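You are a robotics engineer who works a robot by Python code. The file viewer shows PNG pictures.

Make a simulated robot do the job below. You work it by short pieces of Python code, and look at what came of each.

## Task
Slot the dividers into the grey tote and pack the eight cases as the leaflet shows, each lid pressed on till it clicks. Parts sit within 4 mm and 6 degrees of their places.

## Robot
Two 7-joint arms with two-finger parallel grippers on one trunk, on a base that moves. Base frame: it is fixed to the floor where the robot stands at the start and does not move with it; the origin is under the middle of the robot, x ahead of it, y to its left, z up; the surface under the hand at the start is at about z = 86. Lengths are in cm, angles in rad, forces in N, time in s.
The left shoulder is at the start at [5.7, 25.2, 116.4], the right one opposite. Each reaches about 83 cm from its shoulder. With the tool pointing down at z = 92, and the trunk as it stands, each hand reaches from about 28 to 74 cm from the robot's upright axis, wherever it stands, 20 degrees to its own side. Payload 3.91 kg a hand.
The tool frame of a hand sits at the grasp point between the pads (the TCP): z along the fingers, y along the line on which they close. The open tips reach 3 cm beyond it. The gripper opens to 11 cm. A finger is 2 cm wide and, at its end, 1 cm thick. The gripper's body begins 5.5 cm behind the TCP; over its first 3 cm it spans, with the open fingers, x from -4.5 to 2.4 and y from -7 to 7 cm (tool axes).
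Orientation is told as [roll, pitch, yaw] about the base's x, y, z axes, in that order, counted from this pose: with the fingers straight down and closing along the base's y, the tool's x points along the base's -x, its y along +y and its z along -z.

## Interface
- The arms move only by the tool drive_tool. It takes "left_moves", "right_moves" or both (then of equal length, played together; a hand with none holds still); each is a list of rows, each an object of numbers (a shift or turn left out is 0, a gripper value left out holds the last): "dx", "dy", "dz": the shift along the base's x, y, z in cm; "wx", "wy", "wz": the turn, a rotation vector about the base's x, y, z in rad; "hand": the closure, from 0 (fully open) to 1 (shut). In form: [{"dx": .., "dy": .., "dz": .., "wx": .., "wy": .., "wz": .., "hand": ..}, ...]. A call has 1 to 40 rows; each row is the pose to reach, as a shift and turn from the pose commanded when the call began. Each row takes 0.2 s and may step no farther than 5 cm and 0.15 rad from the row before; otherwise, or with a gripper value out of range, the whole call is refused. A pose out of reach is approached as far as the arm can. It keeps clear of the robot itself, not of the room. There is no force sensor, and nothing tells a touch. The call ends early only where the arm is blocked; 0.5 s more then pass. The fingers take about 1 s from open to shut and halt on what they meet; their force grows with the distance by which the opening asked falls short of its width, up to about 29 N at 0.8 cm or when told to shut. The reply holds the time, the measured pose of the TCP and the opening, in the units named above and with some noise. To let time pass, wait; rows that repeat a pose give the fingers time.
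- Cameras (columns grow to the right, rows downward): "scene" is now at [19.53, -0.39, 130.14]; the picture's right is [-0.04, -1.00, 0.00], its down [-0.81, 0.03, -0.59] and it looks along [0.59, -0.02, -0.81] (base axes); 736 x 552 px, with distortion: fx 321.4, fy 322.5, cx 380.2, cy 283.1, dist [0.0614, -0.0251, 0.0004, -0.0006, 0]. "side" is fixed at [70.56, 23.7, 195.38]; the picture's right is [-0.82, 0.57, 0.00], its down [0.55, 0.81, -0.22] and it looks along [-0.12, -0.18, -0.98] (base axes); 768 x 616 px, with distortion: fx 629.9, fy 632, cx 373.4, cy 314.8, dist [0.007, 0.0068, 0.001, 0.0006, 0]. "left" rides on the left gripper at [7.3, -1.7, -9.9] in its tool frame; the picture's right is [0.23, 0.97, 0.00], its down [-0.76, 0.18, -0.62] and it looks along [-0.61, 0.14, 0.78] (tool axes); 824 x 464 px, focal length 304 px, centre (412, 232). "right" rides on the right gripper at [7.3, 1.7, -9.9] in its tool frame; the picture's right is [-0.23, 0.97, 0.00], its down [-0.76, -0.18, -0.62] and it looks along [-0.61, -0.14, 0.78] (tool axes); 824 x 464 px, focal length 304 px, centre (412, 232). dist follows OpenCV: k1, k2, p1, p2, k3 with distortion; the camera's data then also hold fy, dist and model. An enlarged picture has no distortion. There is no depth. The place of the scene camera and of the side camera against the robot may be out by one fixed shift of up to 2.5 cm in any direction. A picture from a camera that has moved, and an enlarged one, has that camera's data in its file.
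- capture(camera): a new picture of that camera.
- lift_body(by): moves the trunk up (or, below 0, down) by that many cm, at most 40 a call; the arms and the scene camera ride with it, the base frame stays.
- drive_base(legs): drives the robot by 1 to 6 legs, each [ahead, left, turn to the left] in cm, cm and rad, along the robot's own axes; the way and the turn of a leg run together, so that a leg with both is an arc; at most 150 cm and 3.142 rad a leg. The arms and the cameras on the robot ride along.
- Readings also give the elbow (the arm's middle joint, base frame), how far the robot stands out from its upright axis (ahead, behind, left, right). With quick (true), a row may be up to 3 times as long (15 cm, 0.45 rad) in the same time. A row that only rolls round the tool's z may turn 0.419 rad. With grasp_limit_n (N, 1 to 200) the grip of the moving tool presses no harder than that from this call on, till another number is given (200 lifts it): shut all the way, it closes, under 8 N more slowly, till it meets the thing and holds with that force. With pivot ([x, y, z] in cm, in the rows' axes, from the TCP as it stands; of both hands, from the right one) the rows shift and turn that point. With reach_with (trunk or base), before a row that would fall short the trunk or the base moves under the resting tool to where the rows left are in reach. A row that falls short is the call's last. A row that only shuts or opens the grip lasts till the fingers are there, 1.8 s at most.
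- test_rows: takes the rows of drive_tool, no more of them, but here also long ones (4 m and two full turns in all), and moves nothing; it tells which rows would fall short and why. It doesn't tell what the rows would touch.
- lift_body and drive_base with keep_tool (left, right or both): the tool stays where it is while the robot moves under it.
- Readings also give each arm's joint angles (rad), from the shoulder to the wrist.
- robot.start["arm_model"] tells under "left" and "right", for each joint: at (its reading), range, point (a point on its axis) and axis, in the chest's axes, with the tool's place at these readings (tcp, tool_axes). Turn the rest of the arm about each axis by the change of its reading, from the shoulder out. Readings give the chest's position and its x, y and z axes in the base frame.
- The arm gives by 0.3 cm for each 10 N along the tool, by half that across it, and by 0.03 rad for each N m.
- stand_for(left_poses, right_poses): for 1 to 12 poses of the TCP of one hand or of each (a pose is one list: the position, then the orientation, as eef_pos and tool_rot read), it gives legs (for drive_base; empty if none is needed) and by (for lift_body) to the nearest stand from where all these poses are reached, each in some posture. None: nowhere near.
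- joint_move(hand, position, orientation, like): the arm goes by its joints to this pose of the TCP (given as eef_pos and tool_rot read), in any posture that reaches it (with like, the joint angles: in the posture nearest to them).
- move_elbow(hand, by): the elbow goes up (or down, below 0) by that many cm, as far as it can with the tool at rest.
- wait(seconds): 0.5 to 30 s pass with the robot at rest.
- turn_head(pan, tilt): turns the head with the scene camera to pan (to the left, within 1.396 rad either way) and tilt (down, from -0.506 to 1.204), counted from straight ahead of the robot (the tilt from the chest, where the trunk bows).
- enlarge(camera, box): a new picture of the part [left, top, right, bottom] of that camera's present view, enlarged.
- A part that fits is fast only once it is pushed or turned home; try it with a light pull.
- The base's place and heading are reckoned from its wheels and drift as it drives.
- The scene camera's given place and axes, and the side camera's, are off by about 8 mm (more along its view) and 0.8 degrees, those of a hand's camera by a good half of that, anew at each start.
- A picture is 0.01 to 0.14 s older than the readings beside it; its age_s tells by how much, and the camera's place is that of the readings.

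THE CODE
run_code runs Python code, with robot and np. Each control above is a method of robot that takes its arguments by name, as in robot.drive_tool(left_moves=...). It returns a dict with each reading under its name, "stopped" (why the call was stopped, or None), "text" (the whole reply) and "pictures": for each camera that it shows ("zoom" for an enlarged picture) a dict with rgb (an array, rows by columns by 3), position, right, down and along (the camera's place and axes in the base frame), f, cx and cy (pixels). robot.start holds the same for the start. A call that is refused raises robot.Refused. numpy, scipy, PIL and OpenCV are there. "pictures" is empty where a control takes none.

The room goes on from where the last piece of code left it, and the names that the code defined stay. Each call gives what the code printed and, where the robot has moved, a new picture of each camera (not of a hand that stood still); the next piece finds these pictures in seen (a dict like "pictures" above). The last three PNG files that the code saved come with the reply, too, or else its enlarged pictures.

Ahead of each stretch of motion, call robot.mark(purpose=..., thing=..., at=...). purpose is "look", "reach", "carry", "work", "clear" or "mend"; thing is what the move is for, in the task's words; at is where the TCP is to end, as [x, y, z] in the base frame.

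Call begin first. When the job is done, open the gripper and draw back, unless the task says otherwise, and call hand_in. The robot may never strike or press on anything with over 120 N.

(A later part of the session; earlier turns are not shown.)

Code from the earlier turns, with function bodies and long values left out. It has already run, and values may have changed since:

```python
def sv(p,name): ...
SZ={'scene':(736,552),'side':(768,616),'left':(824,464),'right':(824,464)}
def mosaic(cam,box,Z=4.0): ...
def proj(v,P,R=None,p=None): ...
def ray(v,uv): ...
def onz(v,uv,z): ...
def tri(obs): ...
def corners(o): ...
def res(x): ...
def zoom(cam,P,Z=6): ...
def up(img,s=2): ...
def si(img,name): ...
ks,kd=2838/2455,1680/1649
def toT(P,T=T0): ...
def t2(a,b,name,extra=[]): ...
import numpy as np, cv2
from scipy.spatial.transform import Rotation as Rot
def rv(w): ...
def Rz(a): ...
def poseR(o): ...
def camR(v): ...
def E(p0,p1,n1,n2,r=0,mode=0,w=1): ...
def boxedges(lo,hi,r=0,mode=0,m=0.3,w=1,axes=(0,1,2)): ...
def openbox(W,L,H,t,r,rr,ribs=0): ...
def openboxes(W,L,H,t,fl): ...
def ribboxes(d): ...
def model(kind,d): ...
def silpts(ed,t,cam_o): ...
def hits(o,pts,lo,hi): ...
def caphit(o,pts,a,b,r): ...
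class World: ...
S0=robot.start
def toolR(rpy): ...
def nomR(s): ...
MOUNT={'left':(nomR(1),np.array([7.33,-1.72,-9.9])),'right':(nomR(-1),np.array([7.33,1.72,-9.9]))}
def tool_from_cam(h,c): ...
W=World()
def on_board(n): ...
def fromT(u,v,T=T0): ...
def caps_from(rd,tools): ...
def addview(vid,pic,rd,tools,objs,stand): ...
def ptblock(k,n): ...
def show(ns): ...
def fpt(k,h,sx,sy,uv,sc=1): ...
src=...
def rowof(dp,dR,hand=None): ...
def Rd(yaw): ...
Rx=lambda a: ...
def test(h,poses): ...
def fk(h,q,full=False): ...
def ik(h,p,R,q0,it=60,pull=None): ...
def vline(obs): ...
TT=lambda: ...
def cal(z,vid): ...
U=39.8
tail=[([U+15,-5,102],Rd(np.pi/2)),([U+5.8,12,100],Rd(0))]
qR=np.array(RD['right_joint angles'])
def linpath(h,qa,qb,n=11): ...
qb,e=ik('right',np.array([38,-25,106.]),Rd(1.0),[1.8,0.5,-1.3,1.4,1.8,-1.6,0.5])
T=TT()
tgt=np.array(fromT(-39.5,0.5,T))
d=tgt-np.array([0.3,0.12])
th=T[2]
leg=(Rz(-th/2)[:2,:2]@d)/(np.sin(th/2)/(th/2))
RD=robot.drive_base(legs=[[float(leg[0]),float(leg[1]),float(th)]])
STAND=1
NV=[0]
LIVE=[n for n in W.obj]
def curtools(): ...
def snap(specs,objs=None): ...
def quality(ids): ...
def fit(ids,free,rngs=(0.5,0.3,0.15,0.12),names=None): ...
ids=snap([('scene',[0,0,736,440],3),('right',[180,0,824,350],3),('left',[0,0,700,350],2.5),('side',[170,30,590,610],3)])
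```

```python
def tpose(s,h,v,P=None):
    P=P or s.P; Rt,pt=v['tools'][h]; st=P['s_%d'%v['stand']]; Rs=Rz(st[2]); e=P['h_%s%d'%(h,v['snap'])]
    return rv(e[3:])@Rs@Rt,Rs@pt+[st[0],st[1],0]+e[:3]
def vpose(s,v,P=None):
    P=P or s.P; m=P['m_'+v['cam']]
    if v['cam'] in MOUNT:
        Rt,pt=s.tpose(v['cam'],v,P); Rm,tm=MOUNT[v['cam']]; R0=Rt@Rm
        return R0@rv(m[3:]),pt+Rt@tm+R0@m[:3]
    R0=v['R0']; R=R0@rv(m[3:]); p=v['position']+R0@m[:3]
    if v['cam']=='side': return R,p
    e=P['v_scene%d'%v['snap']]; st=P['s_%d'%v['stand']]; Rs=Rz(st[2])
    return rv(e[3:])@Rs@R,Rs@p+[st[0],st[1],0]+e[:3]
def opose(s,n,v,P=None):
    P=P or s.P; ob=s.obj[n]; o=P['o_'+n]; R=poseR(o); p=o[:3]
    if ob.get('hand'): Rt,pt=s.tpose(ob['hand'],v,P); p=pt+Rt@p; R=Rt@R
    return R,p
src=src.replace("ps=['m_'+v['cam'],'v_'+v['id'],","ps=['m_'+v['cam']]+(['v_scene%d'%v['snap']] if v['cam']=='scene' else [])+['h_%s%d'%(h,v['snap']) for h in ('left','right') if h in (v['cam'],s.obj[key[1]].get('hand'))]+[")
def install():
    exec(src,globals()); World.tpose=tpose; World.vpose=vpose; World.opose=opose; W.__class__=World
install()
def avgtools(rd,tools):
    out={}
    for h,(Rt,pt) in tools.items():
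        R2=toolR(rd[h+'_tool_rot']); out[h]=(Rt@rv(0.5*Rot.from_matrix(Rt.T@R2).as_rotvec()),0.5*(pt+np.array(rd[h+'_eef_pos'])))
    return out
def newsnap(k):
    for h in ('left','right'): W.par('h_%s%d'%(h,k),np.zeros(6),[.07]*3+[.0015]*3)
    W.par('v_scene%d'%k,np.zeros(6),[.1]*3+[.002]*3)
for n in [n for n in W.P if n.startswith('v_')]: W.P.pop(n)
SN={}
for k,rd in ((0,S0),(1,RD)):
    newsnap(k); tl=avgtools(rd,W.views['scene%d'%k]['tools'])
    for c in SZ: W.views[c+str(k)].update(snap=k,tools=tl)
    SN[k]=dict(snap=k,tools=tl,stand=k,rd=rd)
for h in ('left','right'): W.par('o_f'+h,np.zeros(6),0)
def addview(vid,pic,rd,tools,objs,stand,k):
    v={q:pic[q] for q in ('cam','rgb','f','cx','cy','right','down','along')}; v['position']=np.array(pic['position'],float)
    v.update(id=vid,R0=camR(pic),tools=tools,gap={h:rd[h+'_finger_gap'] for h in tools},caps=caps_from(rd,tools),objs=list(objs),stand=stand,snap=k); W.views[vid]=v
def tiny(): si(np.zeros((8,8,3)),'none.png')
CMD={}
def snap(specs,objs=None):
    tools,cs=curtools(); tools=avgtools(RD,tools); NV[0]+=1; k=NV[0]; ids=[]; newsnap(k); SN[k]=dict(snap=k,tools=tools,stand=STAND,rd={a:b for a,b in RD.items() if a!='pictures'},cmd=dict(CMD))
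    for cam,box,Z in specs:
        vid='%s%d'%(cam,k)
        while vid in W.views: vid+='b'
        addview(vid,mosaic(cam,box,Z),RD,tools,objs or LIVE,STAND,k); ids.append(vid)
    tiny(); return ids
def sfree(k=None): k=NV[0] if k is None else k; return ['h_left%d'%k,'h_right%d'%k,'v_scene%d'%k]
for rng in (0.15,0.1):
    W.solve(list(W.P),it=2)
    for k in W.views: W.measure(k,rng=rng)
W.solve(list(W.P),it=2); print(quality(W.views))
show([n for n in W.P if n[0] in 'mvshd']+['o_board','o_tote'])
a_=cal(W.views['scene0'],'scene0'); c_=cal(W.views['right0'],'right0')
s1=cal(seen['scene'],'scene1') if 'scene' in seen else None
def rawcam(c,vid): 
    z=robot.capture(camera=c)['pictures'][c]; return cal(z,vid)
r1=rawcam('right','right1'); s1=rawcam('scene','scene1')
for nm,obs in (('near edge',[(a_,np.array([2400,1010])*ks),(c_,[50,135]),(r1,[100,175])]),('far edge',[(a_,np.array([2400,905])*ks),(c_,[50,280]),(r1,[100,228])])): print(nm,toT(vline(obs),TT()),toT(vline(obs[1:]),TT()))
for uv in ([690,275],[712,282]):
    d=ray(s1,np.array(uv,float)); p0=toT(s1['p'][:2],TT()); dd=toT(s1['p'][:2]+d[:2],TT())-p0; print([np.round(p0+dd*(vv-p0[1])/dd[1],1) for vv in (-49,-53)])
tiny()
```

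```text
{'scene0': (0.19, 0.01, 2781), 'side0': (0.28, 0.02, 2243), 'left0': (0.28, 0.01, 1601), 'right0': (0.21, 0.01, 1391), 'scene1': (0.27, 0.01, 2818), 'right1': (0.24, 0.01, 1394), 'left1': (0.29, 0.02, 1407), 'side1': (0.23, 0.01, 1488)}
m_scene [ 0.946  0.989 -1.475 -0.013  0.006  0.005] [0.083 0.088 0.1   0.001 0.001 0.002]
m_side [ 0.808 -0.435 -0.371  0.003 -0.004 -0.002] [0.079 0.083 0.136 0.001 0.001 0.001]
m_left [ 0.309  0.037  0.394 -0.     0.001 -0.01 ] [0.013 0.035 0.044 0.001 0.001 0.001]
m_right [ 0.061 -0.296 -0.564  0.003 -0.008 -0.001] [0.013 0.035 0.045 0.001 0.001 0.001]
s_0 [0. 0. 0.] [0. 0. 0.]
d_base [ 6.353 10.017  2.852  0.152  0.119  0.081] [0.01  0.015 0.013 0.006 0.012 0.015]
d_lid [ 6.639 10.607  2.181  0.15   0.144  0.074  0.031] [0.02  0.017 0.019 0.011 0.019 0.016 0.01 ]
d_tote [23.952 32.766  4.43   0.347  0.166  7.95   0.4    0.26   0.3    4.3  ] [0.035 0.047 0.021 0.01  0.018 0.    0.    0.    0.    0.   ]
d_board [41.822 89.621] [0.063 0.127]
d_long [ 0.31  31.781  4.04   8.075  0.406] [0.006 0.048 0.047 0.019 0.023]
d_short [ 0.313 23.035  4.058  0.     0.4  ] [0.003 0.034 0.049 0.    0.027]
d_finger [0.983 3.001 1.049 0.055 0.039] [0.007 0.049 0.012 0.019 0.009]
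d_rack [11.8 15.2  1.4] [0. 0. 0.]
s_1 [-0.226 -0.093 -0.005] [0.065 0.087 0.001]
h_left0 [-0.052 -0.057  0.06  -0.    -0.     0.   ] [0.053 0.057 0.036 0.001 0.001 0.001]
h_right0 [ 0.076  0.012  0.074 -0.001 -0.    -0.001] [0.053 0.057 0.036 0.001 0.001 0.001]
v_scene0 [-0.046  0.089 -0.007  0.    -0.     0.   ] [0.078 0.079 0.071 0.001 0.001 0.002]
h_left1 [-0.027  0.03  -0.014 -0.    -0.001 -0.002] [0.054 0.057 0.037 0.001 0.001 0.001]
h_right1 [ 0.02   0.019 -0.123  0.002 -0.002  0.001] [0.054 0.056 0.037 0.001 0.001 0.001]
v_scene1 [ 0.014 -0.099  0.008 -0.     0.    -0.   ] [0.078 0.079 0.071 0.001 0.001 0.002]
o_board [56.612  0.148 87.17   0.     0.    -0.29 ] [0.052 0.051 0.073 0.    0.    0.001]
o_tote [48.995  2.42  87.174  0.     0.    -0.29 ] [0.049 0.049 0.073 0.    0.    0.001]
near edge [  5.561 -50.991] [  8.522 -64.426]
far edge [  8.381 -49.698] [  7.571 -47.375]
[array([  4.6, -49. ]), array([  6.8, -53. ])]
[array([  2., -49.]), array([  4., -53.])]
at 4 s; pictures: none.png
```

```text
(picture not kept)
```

```python
def tf(u,v,z): return np.array(fromT(u,v,TT())+[z])
def Rtt(a): return Rd(TT()[2]+a)
def Rw(): return Rz(TT()[2])
def truepose(h,k=None): return W.tpose(h,SN[NV[0] if k is None else k])
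GAP={'left':11.0,'right':11.0}
for h in GAP: CMD[h]=truepose(h)
def wp(p,R=None,g=None,v=22,b=4,w=0.68): return dict(p=np.array(p,float),R=R,g=g,v=v,b=b,w=w)
def traj(h,wps,ramp=0.45):
    R0,p0=CMD[h]; S=[np.r_[np.zeros(6),GAP[h]]]; Rl=R0
    for w in wps:
        Rl=Rl if w['R'] is None else w['R']
        S.append(np.r_[w['p']-p0,Rot.from_matrix(Rl@R0.T).as_rotvec(),S[-1][6] if w['g'] is None else w['g']])
    S=np.array(S); n=len(wps); L=np.maximum(np.linalg.norm(np.diff(S[:,:3],axis=0),axis=1),1e-6); pts=[S[0]]; vs=[]; ws=[]
    def add(P,v,w):
        for q,vv in zip(P,np.broadcast_to(v,len(P))): pts.append(q); vs.append(vv); ws.append(w)
    t=np.linspace(0,1,61)[1:,None]
    for i in range(n):
        fe=min(wps[i]['b']/L[i],0.5) if i<n-1 else 0
        a=pts[-1]; e=S[i+1]-(S[i+1]-S[i])*fe; add(a+(e-a)*t,wps[i]['v'],wps[i]['w'])
        if fe>0:
            c=S[i+1]+(S[i+2]-S[i+1])*min(wps[i]['b']/L[i+1],0.5); add((1-t)**2*e+2*t*(1-t)*S[i+1]+t*t*c,wps[i]['v']+(wps[i+1]['v']-wps[i]['v'])*t[:,0],wps[i]['w'])
    pts=np.array(pts); d=np.diff(pts,axis=0); dl=np.linalg.norm(d[:,:3],axis=1); dr=np.linalg.norm(d[:,3:6],axis=1); dg=np.abs(d[:,6])
    ds=np.maximum.reduce([dl/22,dr/0.68,dg/9,np.full(len(d),1e-7)]); lim=np.minimum(1,ds/np.maximum.reduce([dl/np.array(vs),dr/np.array(ws),dg/9,np.full(len(d),1e-7)]))
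    u=np.r_[0,np.minimum(lim[:-1],lim[1:]),0]
    for i in range(len(ds)): u[i+1]=min(u[i+1],np.sqrt(u[i]**2+2*ds[i]/ramp))
    for i in range(len(ds))[::-1]: u[i]=min(u[i],np.sqrt(u[i+1]**2+2*ds[i]/ramp))
    tt=np.r_[0,np.cumsum(2*ds/np.maximum(u[:-1]+u[1:],1e-6))]; N=max(1,int(np.ceil(tt[-1]/0.2-0.05)))
    return np.array([np.interp(np.arange(1,N+1)/N*tt[-1],tt,pts[:,j]) for j in range(7)]).T
def torows(A):
    Rs=Rz(W.P['s_%d'%STAND][2]).T
    return [dict(zip(('dx','dy','dz','wx','wy','wz','hand'),[round(float(x),4) for x in np.r_[Rs@a[:3],Rs@a[3:6],np.clip(1-a[6]/11,0,1)]])) for a in A]
def where(h):
    Rt,pt=toolR(RD[h+'_tool_rot']),np.array(RD[h+'_eef_pos']); st=W.P['s_%d'%STAND]; Rs=Rz(st[2]); return Rs@Rt,Rs@pt+[st[0],st[1],0]
def report(hs):
    for h in hs:
        R,p=where(h); Rc,pc=CMD[h]
        print(h,'at',toT(p,TT()),'err',Rw().T@(p-pc),'mrad',np.round(Rw().T@Rot.from_matrix(R@Rc.T).as_rotvec()*1000,1),'gap',RD[h+'_finger_gap'],'q',RD[h+'_joint angles'],'elb',np.round(toT(RD[h+'_elbow'],TT()),0))
    print('t',RD['time_s'],'stopped',RD['stopped'],'chest',RD['chest position'])
def go(left=None,right=None,delay={},dry=False,check=True,**kw):
    global RD
    A={h:(w if isinstance(w,np.ndarray) else traj(h,w)) for h,w in (('left',left),('right',right)) if w is not None}
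    for h,k in delay.items(): A[h]=np.vstack([np.tile(np.r_[np.zeros(6),GAP[h]],(k,1)),A[h]])
    N=max(len(a) for a in A.values()); A={h:np.vstack([a,np.tile(a[-1],(N-len(a),1))]) for h,a in A.items()}
    assert N<=40,N
    rows={h+'_moves':torows(a) for h,a in A.items()}
    if check or dry:
        tx=robot.test_rows(**rows)['text']
        if dry: print(N,'rows',tx); return
        if 'every row is in reach' not in tx: raise RuntimeError(tx)
    RD=robot.drive_tool(**rows,**kw)
    for h,a in A.items():
        CMD[h]=(rv(a[-1,3:6])@CMD[h][0],CMD[h][1]+a[-1,:3]); GAP[h]=float(a[-1,6])
    report(A)
    if RD['stopped']: print(RD['text']); raise RuntimeError('stopped')
def mark(purpose,thing,p):
    st=W.P['s_%d'%STAND]; q=Rz(st[2]).T@(np.array(p)-[st[0],st[1],0]); robot.mark(purpose=purpose,thing=thing,at=[round(float(x),1) for x in q])
for A_,B_ in (((-4,-28,110),(-2,-22,104)),((-2,-26,110),(0,-20,104)),((0,-26,112),(0,-22,104)),((-2,-26,110),(4,-14,104))):
    qa,e1=ik('right',tf(*A_),Rtt(0.3),RD['right_joint angles']); qb,e2=ik('right',tf(*B_),Rtt(1.2),[1.8,0.5,-1.3,1.4,1.8,-1.6,0.5])
    P,Wr,El=linpath('right',qa,qb,7); print(qa,qb,e1,e2); print(np.round(np.hstack([toT(P,TT()),toT(Wr,TT())])))
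```

```text
[-0.04   2.131  0.731  2.267  2.077 -1.401  0.68 ] [ 1.927  0.958 -1.266  2.264  1.707 -1.789  0.121] 1.1732495014756039e-14 3.7789904040200214e-14
[[ -4. -28. 110.  -4. -28. 129.]
 [ -5. -35. 110.  -6. -36. 129.]
 [ -6. -37. 108.  -7. -40. 126.]
 [ -6. -36. 105.  -6. -40. 123.]
 [ -4. -31. 103.  -4. -37. 121.]
 [ -3. -26. 103.  -2. -30. 122.]
 [ -2. -22. 104.  -2. -22. 123.]]
[-0.107  2.227  0.767  2.205  2.099 -1.349  0.686] [ 1.937  0.872 -1.286  2.184  1.684 -1.79   0.125] 1.6729913342859537e-14 1.0673552463085066e-14
[[ -2. -26. 110.  -2. -26. 129.]
 [ -3. -35. 111.  -4. -36. 130.]
 [ -4. -39. 108.  -6. -41. 127.]
 [ -4. -37. 105.  -5. -42. 123.]
 [ -2. -32. 103.  -2. -38. 121.]
 [ -1. -25. 103.   0. -30. 121.]
 [  0. -20. 104.   0. -20. 123.]]
[-0.119  2.264  0.796  2.107  2.139 -1.388  0.631] [ 1.929  0.933 -1.276  2.193  1.686 -1.792  0.072] 1.7645986970542346e-14 3.1966241312823893e-14
[[ -0. -26. 112.  -0. -26. 131.]
 [ -2. -36. 113.  -3. -36. 132.]
 [ -4. -40. 110.  -5. -43. 129.]
 [ -4. -39. 106.  -5. -44. 124.]
 [ -2. -34. 103.  -2. -40. 121.]
 [ -1. -27. 103.   0. -32. 121.]
 [  0. -22. 104.   0. -22. 123.]]
[-0.107  2.227  0.767  2.205  2.099 -1.349  0.686] [ 1.964  0.654 -1.334  1.989  1.642 -1.782  0.145] 1.6729913342859537e-14 2.2869460902615885e-14
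[[ -2. -26. 110.  -2. -26. 129.]
 [ -2. -36. 111.  -3. -37. 129.]
 [ -3. -39. 107.  -4. -44. 126.]
 [ -1. -37. 103.  -2. -44. 121.]
 [  1. -29. 102.   2. -37. 119.]
 [  3. -21. 102.   5. -26. 120.]
 [  4. -14. 104.   4. -14. 123.]]
at 4 s; pictures: none, as the robot has not moved
```

```python
def part(n):
    o=W.P['o_'+n]; k=W.obj[n]['kind']; top=o[2]+(0 if abs(o[3])>2 else W.P['d_'+k][2]); return np.array([o[0],o[1],top]),o[5]
pL,aL=part('Lo3')
mark('reach','long divider',tf(0,-20,104))
go(left=[wp(pL+[0,0,13],Rd(aL-np.pi/2),3.0)],right=[wp(tf(-3,-27,110),Rtt(0.3),2.0)])
qb,e2=ik('right',tf(0,-20,104),Rtt(1.2),[1.8,0.5,-1.3,1.4,1.8,-1.6,0.5])
st=W.P['s_1']; pb=Rz(st[2]).T@(tf(0,-20,104)-[st[0],st[1],0])
RD=robot.joint_move(hand='right',position=[float(x) for x in pb],orientation=[0,0,float(TT()[2]+1.2-st[2])],like=[float(x) for x in qb])
CMD['right']=(Rtt(1.2),tf(0,-20,104)); print(RD['text']); report(['right'])
```

```text
left at [ 22.972  37.92  102.94 ] err [ 0.056  0.177 -0.072] mrad [ 1.9  4.1 -1.6] gap 2.99 q [2.094, 0.7, -1.576, 1.025, 1.606, -1.667, -1.21] elb [ -7.  45. 119.]
right at [ -2.902 -26.695 110.15 ] err [0.098 0.305 0.15 ] mrad [ 1.3  2.5 -2.2] gap 1.99 q [-0.103, 2.178, 0.789, 2.225, 2.087, -1.391, 0.691] elb [-21. -50. 134.]
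t 7.1 stopped None chest [14.9, 13.34, 117.17]
time_s: 12.0
left_eef_pos: [81.95, 32.63, 102.93]
left_tool_rot: [-0.001, -0.001, -1.82]
left_finger_gap: 2.99
left_joint angles: [2.093, 0.702, -1.576, 1.028, 1.606, -1.663, -1.208]
left_elbow: [55.23, 47.9, 118.98]
right_eef_pos: [43.51, -16.27, 103.92]
right_tool_rot: [0.001, 0.001, 0.911]
right_finger_gap: 1.99
right_joint angles: [1.909, 0.859, -1.248, 2.178, 1.677, -1.815, 0.126]
right_elbow: [26.03, -40.84, 115.33]
trunk travel left (down, up): [-42.5, 8.9]
robot x, y, heading: [10.85, 14.01, -0.289]
stands out: [68.5, 28.0, 50.6, 55.7]
chest position: [14.89, 13.35, 117.2]
chest axes: [[0.8758, -0.2566, -0.4089], [0.2812, 0.9597, 0.0], [0.3924, -0.1149, 0.9126]]
head pan, tilt: [-0.042, 0.941]
right at [ -0.111 -19.84  103.92 ] err [-0.111  0.16  -0.08 ] mrad [-0.6  1.3 -3.2] gap 1.99 q [1.909, 0.859, -1.248, 2.178, 1.677, -1.815, 0.126] elb [-10. -48. 115.]
t 12.0 stopped None chest [14.89, 13.35, 117.2]
at 12 s; pictures: scene, right, left, side
```

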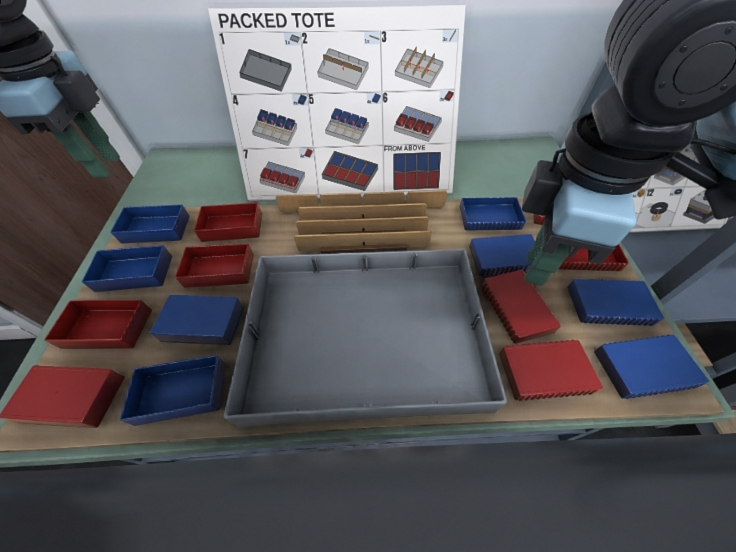

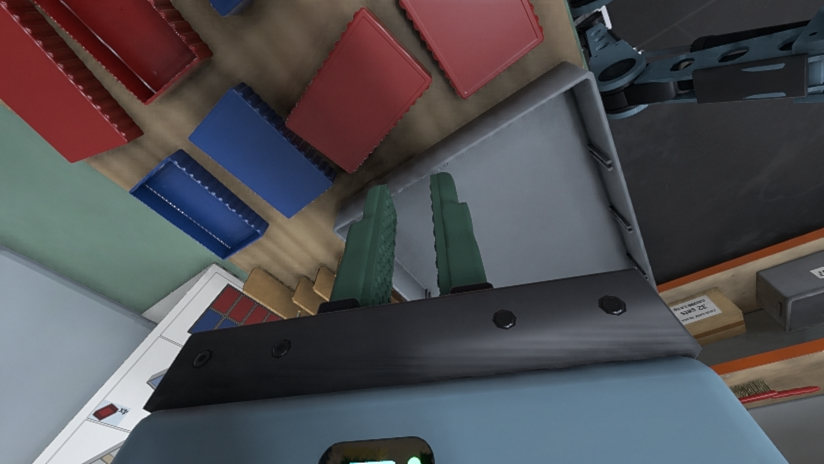

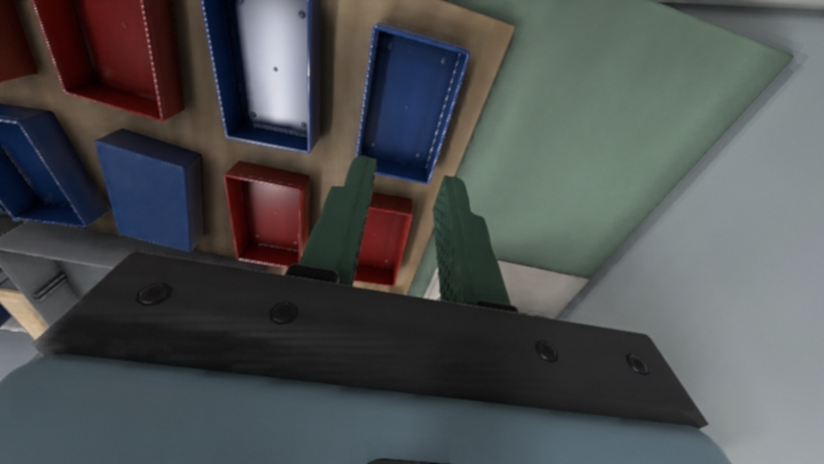

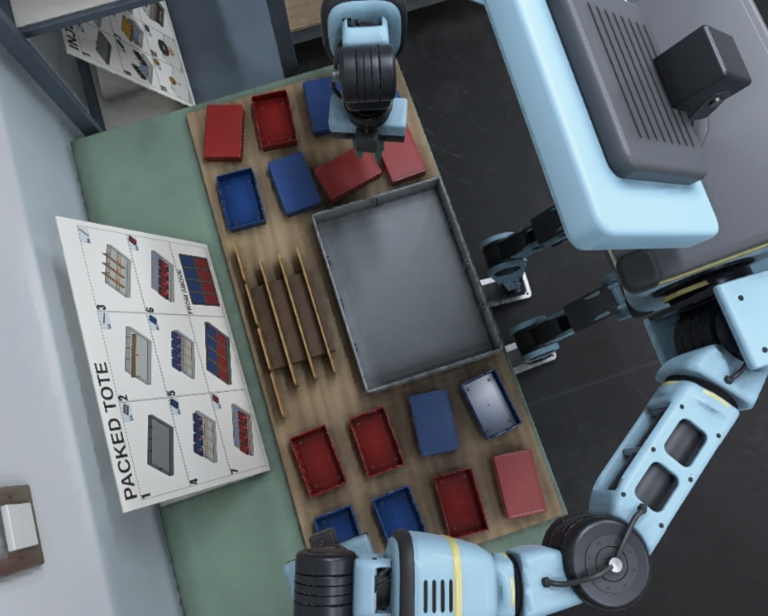

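```python
ids=snap([('scene',[0,60,736,440],3),('right',[0,0,700,330],2.5),('left',[0,0,600,310],2),('side',[170,130,560,560],4)])
fit(ids,sfree(),rngs=(0.6,0.4,0.25,0.15))
W.solve(list(W.P),it=2)
for k in W.views: W.measure(k,rng=0.12)
W.solve(list(W.P),it=2); print(quality(W.views))
show([n for n in W.P if n[0] in 'mvshd']+['o_board','o_tote'])
def cmderr(h):
    R,p=truepose(h); Rc,pc=CMD[h]; print(h,'true-cmd',Rw().T@(p-pc),np.round(Rw().T@Rot.from_matrix(R@Rc.T).as_rotvec()*1000,1))
for h in GAP: cmderr(h)
W.P['d_tote'][5]=8.075; W.pr['d_tote'][0][5]=8.075
def crop(vid,P,half,scale=3,boxes=None,pts=None,names=[]):
    v=W.views[vid]; uv=W.project(v,P); R,p=W.vpose(v); hp=half*v['f']/((np.array(P)-p)@R)[2]
    scale=scale/hp*100
    x0,y0=uv-hp; M=np.array([[scale,0,scale*(0.5-x0)-0.5],[0,scale,scale*(0.5-y0)-0.5]]); n=int(2*hp*scale)
    img=cv2.warpAffine(v['rgb'],M,(n,n),flags=cv2.INTER_CUBIC)
    def px(Q): return (((W.project(v,Q)-[x0,y0])*scale-0.5)*16).astype(int)
    for nm in names:
        m=W.samples(v,nm)
        if m is not None:
            for u in (((m['uv']-[x0,y0])*scale-0.5)*16).astype(int): cv2.circle(img,tuple(map(int,u)),20,(255,255,0),-1,cv2.LINE_AA,4)
    for Q in (pts if pts is not None else []): cv2.circle(img,tuple(map(int,px(Q))),24,(0,255,0),-1,cv2.LINE_AA,4)
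    return img[:int(200*scale*hp/100)//2*2,:int(200*scale*hp/100)//2*2]
def ribpts():
    o=W.P['o_tote']; out=[]
    for lo,hi in ribboxes(W.P['d_tote']): out+=[o[:3]+poseR(o)@[x,y,hi[2]] for x in (lo[0],hi[0]) for y in (lo[1],hi[1])]
    return out
def tile(imgs,cols):
    h=min(i.shape[0] for i in imgs); w=min(i.shape[1] for i in imgs); imgs=[i[:h,:w] for i in imgs]; imgs+=[np.zeros_like(imgs[0])]*(-len(imgs)%cols)
    return np.vstack([np.hstack(imgs[i:i+cols]) for i in range(0,len(imgs),cols)])
si(tile([crop(k,tf(u,v,91),1.5,1.6,pts=ribpts()) for k,u,v in (('side2',0,-15.9),('side2',0,15.9),('side2',11.5,8),('side2',-11.5,-8),('scene2',0,-15.9),('scene2',0,15.9),('scene2',11.5,0),('right2',-11.5,-8))],4),'a.png')
```

```text
{'scene2': (0.25, 0.01, 2443), 'right2': (0.52, 0.02, 733), 'left2': (1.02, 0.22, 631), 'side2': (0.31, 0.04, 1702)}
{'scene0': (0.2, 0.01, 2787), 'side0': (0.25, 0.03, 2254), 'left0': (0.28, 0.03, 1608), 'right0': (0.23, 0.01, 1400), 'scene1': (0.24, 0.01, 2823), 'right1': (0.28, 0.01, 1397), 'left1': (0.3, 0.03, 1410), 'side1': (0.22, 0.01, 1512), 'scene2': (0.22, 0.01, 2452), 'right2': (0.45, 0.01, 731), 'left2': (0.75, 0.12, 629), 'side2': (0.28, 0.03, 1717)}
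m_scene [ 0.999  1.03  -1.546 -0.013  0.006  0.005] [0.068 0.073 0.081 0.001 0.001 0.001]
m_side [ 0.758 -0.383 -0.477  0.003 -0.003 -0.003] [0.074 0.073 0.09  0.001 0.001 0.001]
m_left [ 0.275  0.07   0.352  0.002  0.003 -0.011] [0.011 0.034 0.041 0.001 0.001 0.001]
m_right [ 0.077 -0.289 -0.605  0.004 -0.008 -0.001] [0.009 0.034 0.041 0.001 0.001 0.001]
s_0 [0. 0. 0.] [0. 0. 0.]
d_base [ 6.373 10.042  2.862  0.165  0.143  0.093] [0.006 0.009 0.012 0.005 0.011 0.014]
d_lid [ 6.652 10.631  2.172  0.16   0.148  0.075  0.03 ] [0.018 0.011 0.017 0.009 0.017 0.015 0.009]
d_tote [23.991 32.801  4.453  0.351  0.19   7.95   0.4    0.26   0.3    4.3  ] [0.02  0.026 0.019 0.008 0.017 0.    0.    0.    0.    0.   ]
d_board [41.85  89.729] [0.037 0.072]
d_long [ 0.308 31.827  4.087  8.086  0.403] [0.006 0.03  0.039 0.015 0.021]
d_short [ 0.314 23.065  4.109  0.     0.401] [0.003 0.021 0.043 0.    0.019]
d_finger [0.992 3.002 1.054 0.081 0.048] [0.007 0.049 0.011 0.017 0.004]
d_rack [11.8 15.2  1.4] [0. 0. 0.]
s_1 [-0.19  -0.129 -0.004] [0.056 0.074 0.001]
h_left0 [-0.056 -0.022  0.051 -0.001 -0.002 -0.001] [0.051 0.049 0.03  0.001 0.001 0.001]
h_right0 [ 0.072 -0.039  0.07   0.    -0.     0.   ] [0.052 0.049 0.031 0.001 0.001 0.001]
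v_scene0 [-0.032  0.122 -0.001  0.     0.     0.   ] [0.069 0.071 0.058 0.001 0.001 0.001]
h_left1 [-0.034  0.066 -0.027 -0.001 -0.002 -0.003] [0.04  0.037 0.03  0.001 0.001 0.001]
h_right1 [-0.035 -0.015 -0.133  0.003 -0.002  0.002] [0.041 0.04  0.031 0.001 0.001 0.001]
v_scene1 [ 0.018 -0.062  0.015 -0.     0.    -0.   ] [0.061 0.062 0.058 0.001 0.001 0.001]
h_left2 [-0.048 -0.067  0.074  0.004 -0.001 -0.001] [0.045 0.044 0.033 0.001 0.001 0.001]
h_right2 [ 0.122  0.078 -0.037 -0.001 -0.001  0.001] [0.04  0.04  0.032 0.001 0.001 0.001]
v_scene2 [-0.027 -0.065 -0.012 -0.    -0.    -0.   ] [0.061 0.062 0.058 0.001 0.001 0.001]
o_board [56.591  0.143 87.147  0.     0.    -0.289] [0.049 0.05  0.06  0.    0.    0.001]
o_tote [48.953  2.419 87.157  0.     0.    -0.29 ] [0.048 0.047 0.061 0.    0.    0.001]
left true-cmd [ 0.137  0.11  -0.022] [4.3 2.  1.2]
right true-cmd [ 0.078  0.16  -0.033] [-0.7  1.1 -2.8]
at 12 s; pictures: none.png, a.png
```

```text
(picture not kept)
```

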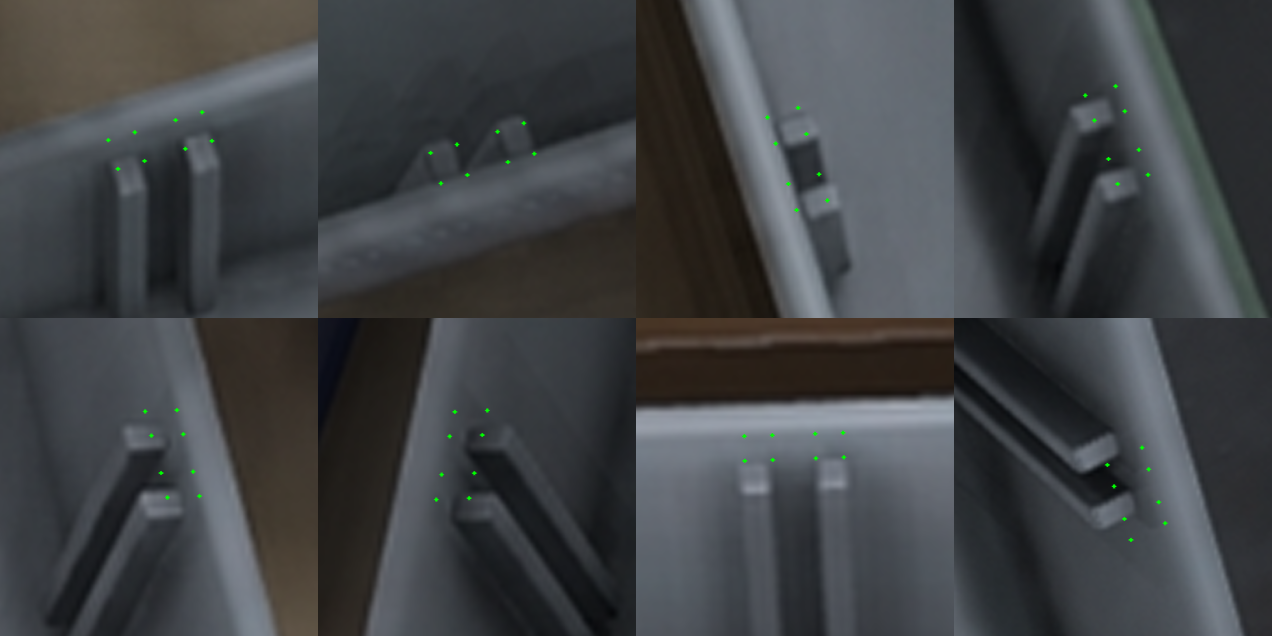

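```python
import os
if os.path.exists('none.png'): os.remove('none.png')
W.P['d_tote'][[5,6,9]]=[8.085,0.47,3.85]; W.pr['d_tote'][0][[5,6,9]]=[8.085,0.47,3.85]
si(W.draw('left2',scale=1.3),'a.png')
print({q[1]:(round(float(np.median(np.abs(W.resid(q)))),2),len(W.resid(q))) for q in W.meas if q[0]=='left2'})
print({q[1]:(round(float(np.median(np.abs(W.resid(q)))),2),len(W.resid(q))) for q in W.meas if q[0]=='right2'})
```

```text
{'board': (0.5, 13), 'Li0': (0.21, 69), 'Li1': (0.29, 67), 'Li2': (0.86, 86), 'Li3': (0.62, 46), 'Lo0': (1.4, 16), 'Lo1': (1.24, 65), 'Lo2': (1.14, 70), 'Lo3': (0.77, 94), 'fleft': (1.08, 102)}
{'board': (0.32, 8), 'tote': (0.49, 89), 'Ri0': (0.55, 41), 'Ri1': (0.4, 89), 'Ri2': (0.12, 76), 'Ri3': (0.21, 118), 'Ro1': (1.51, 6), 'Ro2': (0.63, 69), 'Ro3': (0.3, 59), 'DL': (0.48, 40), 'D3': (0.22, 10), 'D2': (0.34, 19), 'fright': (0.75, 106)}
at 12 s; pictures: a.png
```

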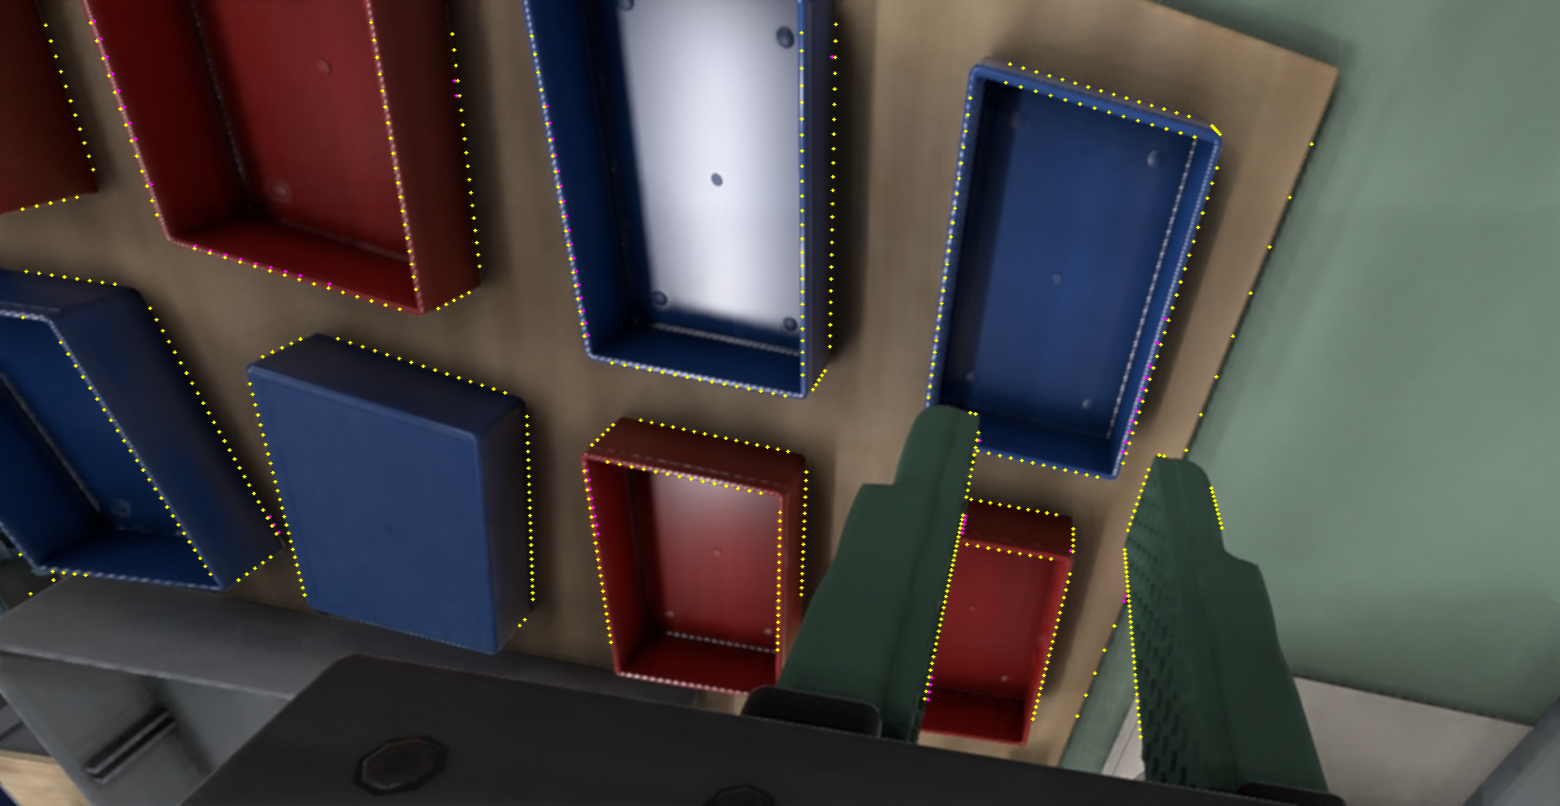

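```python
src=src.replace("""            if m['mode'].any(): g=""","""            if s.obj[n]['kind'] in('base','lid'):
                dg=ndi.gaussian_filter1d(pr,2.0,axis=1,order=1)*2; lu=dg.mean(2,keepdims=True); g=np.sqrt(np.sum((dg-lu)**2,2)*4+0.25*lu[...,0]**2)
            if m['mode'].any(): g=""").replace("-s*X,Z,rr,0,0.6","-s*X,Z,rr,0,0.2").replace("-s*Y,Z,rr,0,0.6","-s*Y,Z,rr,0,0.2")
install(); W.cache={}
for _ in range(2):
    for k in W.views: W.measure(k,rng=0.12)
    W.solve(list(W.P),it=2)
print(quality(W.views)); show(['d_base','d_lid','d_tote','d_finger','m_left','m_right','o_tote'])
for h in GAP: cmderr(h); CMD[h]=truepose(h)
def objT(n): o=W.P['o_'+n]; return poseR(o),o[:3].copy()
Ro,po=objT('DL'); top=po+Ro@[0,-4.0,W.P['d_long'][2]]; print(toT(top,TT()))
tilt=rv(Rw()@[0.35,0,0]); Rg=tilt@Rd(W.P['o_DL'][5]+np.pi/2); print(Rw().T@Rg[:,2])
pg=top+[0,0,0.95]
go(right=[wp(pg+[0,0,6.5],Rg,2.0,b=3),wp(pg,v=8)],dry=True)
print(ik('right',pg,Rg,RD['right_joint angles']))
mark('reach','long divider',pg)
go(right=[wp(pg+[0,0,6.5],Rg,2.0,b=3),wp(pg,v=8)])
tiny()
```

```text
{'scene0': (0.13, 0.01, 2759), 'side0': (0.2, 0.02, 2180), 'left0': (0.21, 0.02, 1588), 'right0': (0.19, 0.01, 1382), 'scene1': (0.15, 0.01, 2774), 'right1': (0.22, 0.01, 1385), 'left1': (0.2, 0.02, 1405), 'side1': (0.17, 0.01, 1471), 'scene2': (0.12, 0.01, 2413), 'right2': (0.3, 0.01, 720), 'left2': (0.26, 0.02, 650), 'side2': (0.2, 0.03, 1680)}
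d_base [ 6.396 10.077  2.848  0.187  0.195  0.083] [0.006 0.009 0.012 0.01  0.011 0.014]
d_lid [ 6.573 10.648  2.125  0.088  0.15   0.071  0.084] [0.021 0.011 0.018 0.017 0.018 0.015 0.011]
d_tote [23.992 32.809  4.426  0.349  0.178  8.085  0.47   0.26   0.3    3.85 ] [0.02  0.027 0.019 0.018 0.017 0.    0.    0.    0.    0.   ]
d_finger [0.991 3.002 1.055 0.08  0.047] [0.007 0.049 0.011 0.017 0.004]
m_left [ 0.299  0.051  0.365  0.001  0.001 -0.011] [0.011 0.034 0.041 0.001 0.001 0.001]
m_right [ 0.066 -0.288 -0.605  0.004 -0.008 -0.001] [0.01  0.034 0.041 0.001 0.001 0.001]
o_tote [48.936  2.415 87.187  0.     0.    -0.29 ] [0.048 0.047 0.061 0.    0.    0.001]
left true-cmd [ 0.165  0.117 -0.049] [ 1.2  2.1 -0.4]
right true-cmd [ 0.067  0.136 -0.019] [-0.8  1.  -3. ]
[26.238 -3.985 91.586]
[-0.     0.343 -0.939]
12 rows every row is in reach
(array([ 1.786,  0.112, -1.264,  0.73 ,  1.517, -1.41 , -1.005]), np.float64(3.512498385571758e-14))
right at [26.173 -4.138 92.59 ] err [-0.065 -0.153  0.054] mrad [ 5.  -1.6  0.3] gap 1.99 q [1.773, 0.094, -1.227, 0.714, 1.484, -1.421, -1.014] elb [ -1. -24. 110.]
t 14.7 stopped None chest [14.77, 13.2, 117.18]
at 15 s; pictures: scene, right, side, none.png
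```

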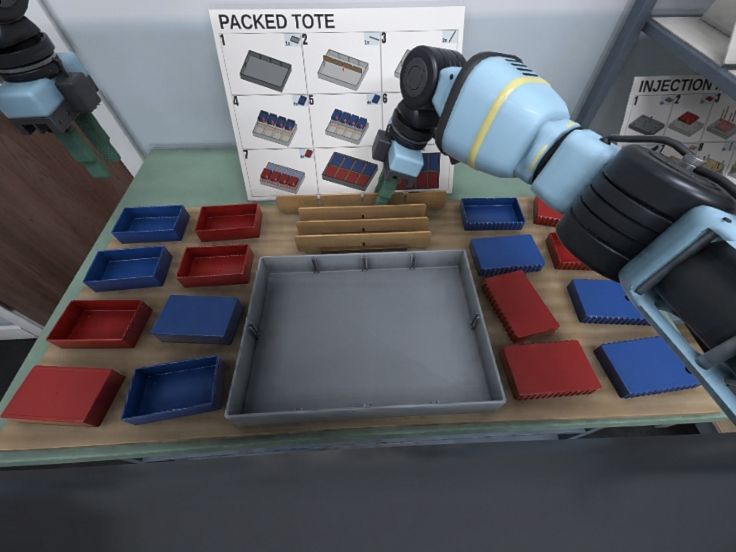

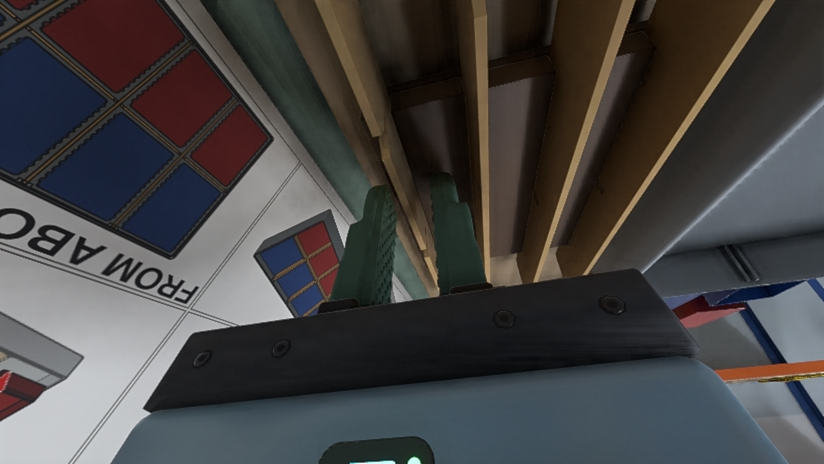

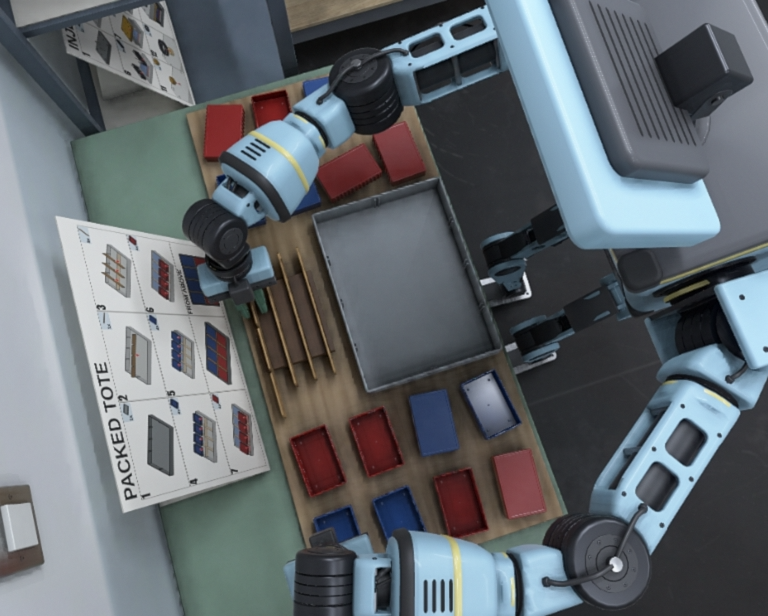

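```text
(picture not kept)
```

```python
ids=snap([('scene',[180,140,560,420],4),('right',[280,0,800,310],2.5),('side',[190,230,400,430],4)])
fit(ids,sfree()+['o_DL','o_D1','o_D2','o_D3'][:0],rngs=(0.25,0.15,0.1))
W.solve(list(W.P),it=2); print(quality(ids))
cmderr('right'); show(sfree()[1:]+['m_right','o_DL','o_D3'])
def inhand(h,n):
    Rt,pt=truepose(h); Ro,po=objT(n); return Rt.T@Ro,Rt.T@(po-pt)
Ri,pi=inhand('right','DL'); print(Ri,pi, pi+Ri@[0,-4,3.1])
```

```text
{'scene3': (0.14, 0.0, 1455), 'right3': (0.27, 0.04, 458), 'side3': (0.15, 0.01, 454)}
{'scene3': (0.14, 0.0, 1455), 'right3': (0.2, 0.04, 458), 'side3': (0.13, 0.0, 454)}
right true-cmd [-0.078 -0.076  0.102] [ 3.6 -1.7  0.6]
h_right3 [-0.03   0.073  0.052 -0.     0.     0.   ] [0.033 0.036 0.031 0.001 0.001 0.001]
v_scene3 [-0.019 -0.066 -0.011  0.    -0.    -0.   ] [0.054 0.056 0.052 0.001 0.001 0.001]
m_right [ 0.073 -0.295 -0.601  0.004 -0.008 -0.001] [0.008 0.033 0.04  0.001 0.001 0.   ]
o_DL [74.106 -5.081 87.474  0.    -0.005 -0.289] [0.052 0.053 0.067 0.    0.004 0.001]
o_D3 [70.869 -4.12  87.451  0.    -0.01  -0.289] [0.051 0.052 0.068 0.    0.003 0.001]
[[-0.    -0.938 -0.346]
 [-1.    -0.001  0.003]
 [-0.003  0.346 -0.938]] [-2.028 -0.098  6.254] [ 0.651 -0.087  1.961]
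at 15 s; pictures: none.png
```

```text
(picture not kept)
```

```python
def eul(R):
    a=Rot.from_matrix(R).as_euler('xyz'); return a
def attach(n,h,Ri,pi,sig):
    m=n.split('.')[0]+'.%d'%len(W.obj); W.obj[m]=dict(kind=W.obj[n]['kind'],hand=h); W.par('o_'+m,np.r_[pi,eul(Ri)],sig); LIVE.remove(n); LIVE.append(m); return m
def detach(n,R,p,sig):
    m=n.split('.')[0]+'.%d'%len(W.obj); W.obj[m]=dict(kind=W.obj[n]['kind']); W.par('o_'+m,np.r_[p,eul(R)],sig); LIVE.remove(n); LIVE.append(m); return m
def toolfor(m,R,p):
    Ri,pi=objT(m); Rt=R@Ri.T; return Rt,p-Rt@pi
def grip(h,g,dp=np.zeros(3),dR=np.eye(3),**kw):
    w=Rot.from_matrix(dR).as_rotvec(); rows=[]
    if np.linalg.norm(dp)>0.02 or np.linalg.norm(w)>0.002: rows.append(np.r_[dp,w,GAP[h]+(g-GAP[h])*0.4])
    else: dp=np.zeros(3); w=np.zeros(3)
    rows.append(np.r_[dp,w,g]); go(**{h:np.array(rows)},check=False,**kw)
CMD['right']=truepose('right')
Ri,pi=inhand('right','DL'); dp=CMD['right'][0]@[0,(pi+Ri@[0,-4,3.1])[1],0]
grip('right',0,dp)
Ri=Rot.from_euler('xyz',[eul(Ri)[0],0,-np.pi/2]).as_matrix(); print(Ri); pi[1]=0
held=attach('DL','right',Ri,pi,[.2,.05,.2,.03,.01,.01])
ZF=W.P['o_tote'][2]+0.3; ZR=W.P['o_tote'][2]+W.P['d_tote'][2]
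Rt,pt=toolfor(held,Rw(),tf(0,0,ZR+0.4))
mark('carry','long divider',pt-[0,0,4.5])
p0=CMD['right'][1]
go(right=[wp(p0+[0,0,7.5],v=9,b=2.5),wp(pt+[0,0,3],Rt,b=2.5),wp(pt,v=8)])
ids=snap([('scene',[180,200,560,440],5),('right',[250,0,650,310],2.5),('side',[300,170,510,400],5)])
fit(ids,sfree()+['o_'+held],rngs=(0.4,0.25,0.15,0.1))
cmderr('right'); show(sfree()[1:]+['o_'+held])
def heldworld(m,h):
    Rt,pt=truepose(h); Ri,pi=objT(m); return Rt@Ri,pt+Rt@pi
def ends(m,h,L):
    R,p=heldworld(m,h) if h else objT(m); H=W.P['d_long'][2]
    return toT(np.array([p+R@[0,s*L/2,z] for s in (-1,1) for z in (0,H)]),TT())
print(ends(held,'right',31.8))
si(tile([crop(k,tf(0,v,92.5),3,2.5,pts=ribpts(),names=[held]) for k in (ids[0],ids[2]) for v in (15.5,-15.5)],4),'a.png')
```

```text
right at [26.267 -3.926 92.68 ] err [0.019 0.129 0.041] mrad [ 1.4  0.1 -0.1] gap 0.23 q [1.773, 0.089, -1.225, 0.702, 1.485, -1.419, -1.021] elb [ -1. -24. 110.]
t 15.4 stopped None chest [14.78, 13.22, 117.18]
[[ 0.    -0.938 -0.346]
 [-1.    -0.    -0.   ]
 [ 0.     0.346 -0.938]]
right at [-0.015 -4.08  97.16 ] err [-0.015 -0.012  0.007] mrad [ 1.4 -1.9  1.3] gap 0.22 q [1.688, 0.569, -1.276, 2.115, 1.44, -1.456, -0.082] elb [ -5. -40. 108.]
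t 18.5 stopped None chest [14.88, 13.25, 117.23]
{'scene4': (0.19, 0.01, 904), 'right4': (0.27, 0.01, 229), 'side4': (0.34, 0.01, 567)}
right true-cmd [-0.024  0.116  0.106] [-0.9 -2.   1.1]
h_right4 [ 0.031  0.053  0.086 -0.002 -0.    -0.   ] [0.015 0.024 0.014 0.001 0.001 0.001]
v_scene4 [-0.019 -0.066 -0.005  0.    -0.     0.   ] [0.017 0.03  0.018 0.001 0.    0.   ]
o_DL.25 [-2.076  0.01   6.209  2.789  0.001 -1.571] [0.027 0.017 0.024 0.002 0.004 0.002]
[[ -0.013 -15.76   92.139]
 [ -0.026 -15.762  96.224]
 [ -0.044  16.04   92.158]
 [ -0.057  16.038  96.243]]
at 18 s; pictures: scene, right, side, none.png, a.png
```

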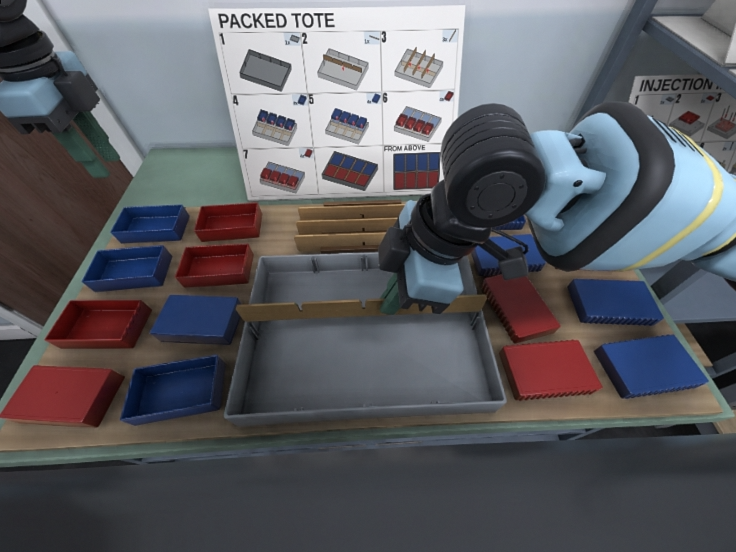

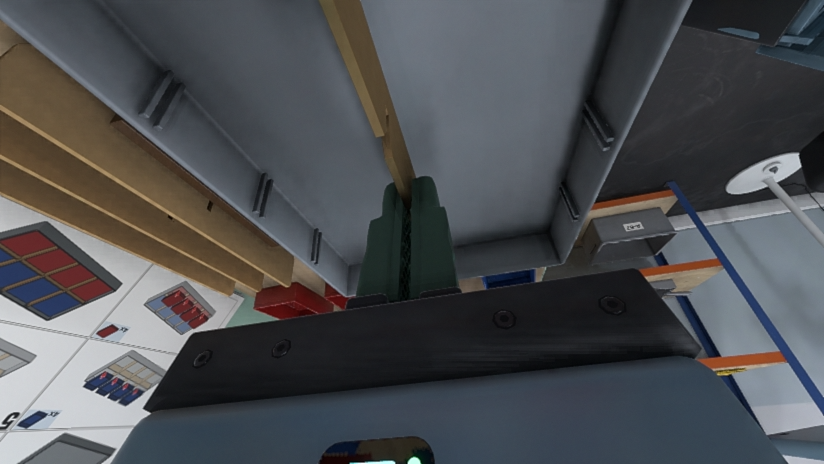

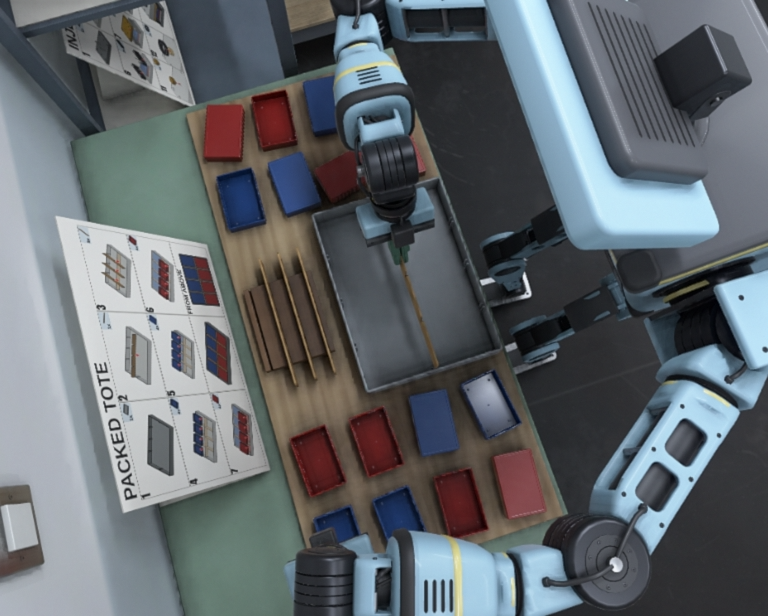

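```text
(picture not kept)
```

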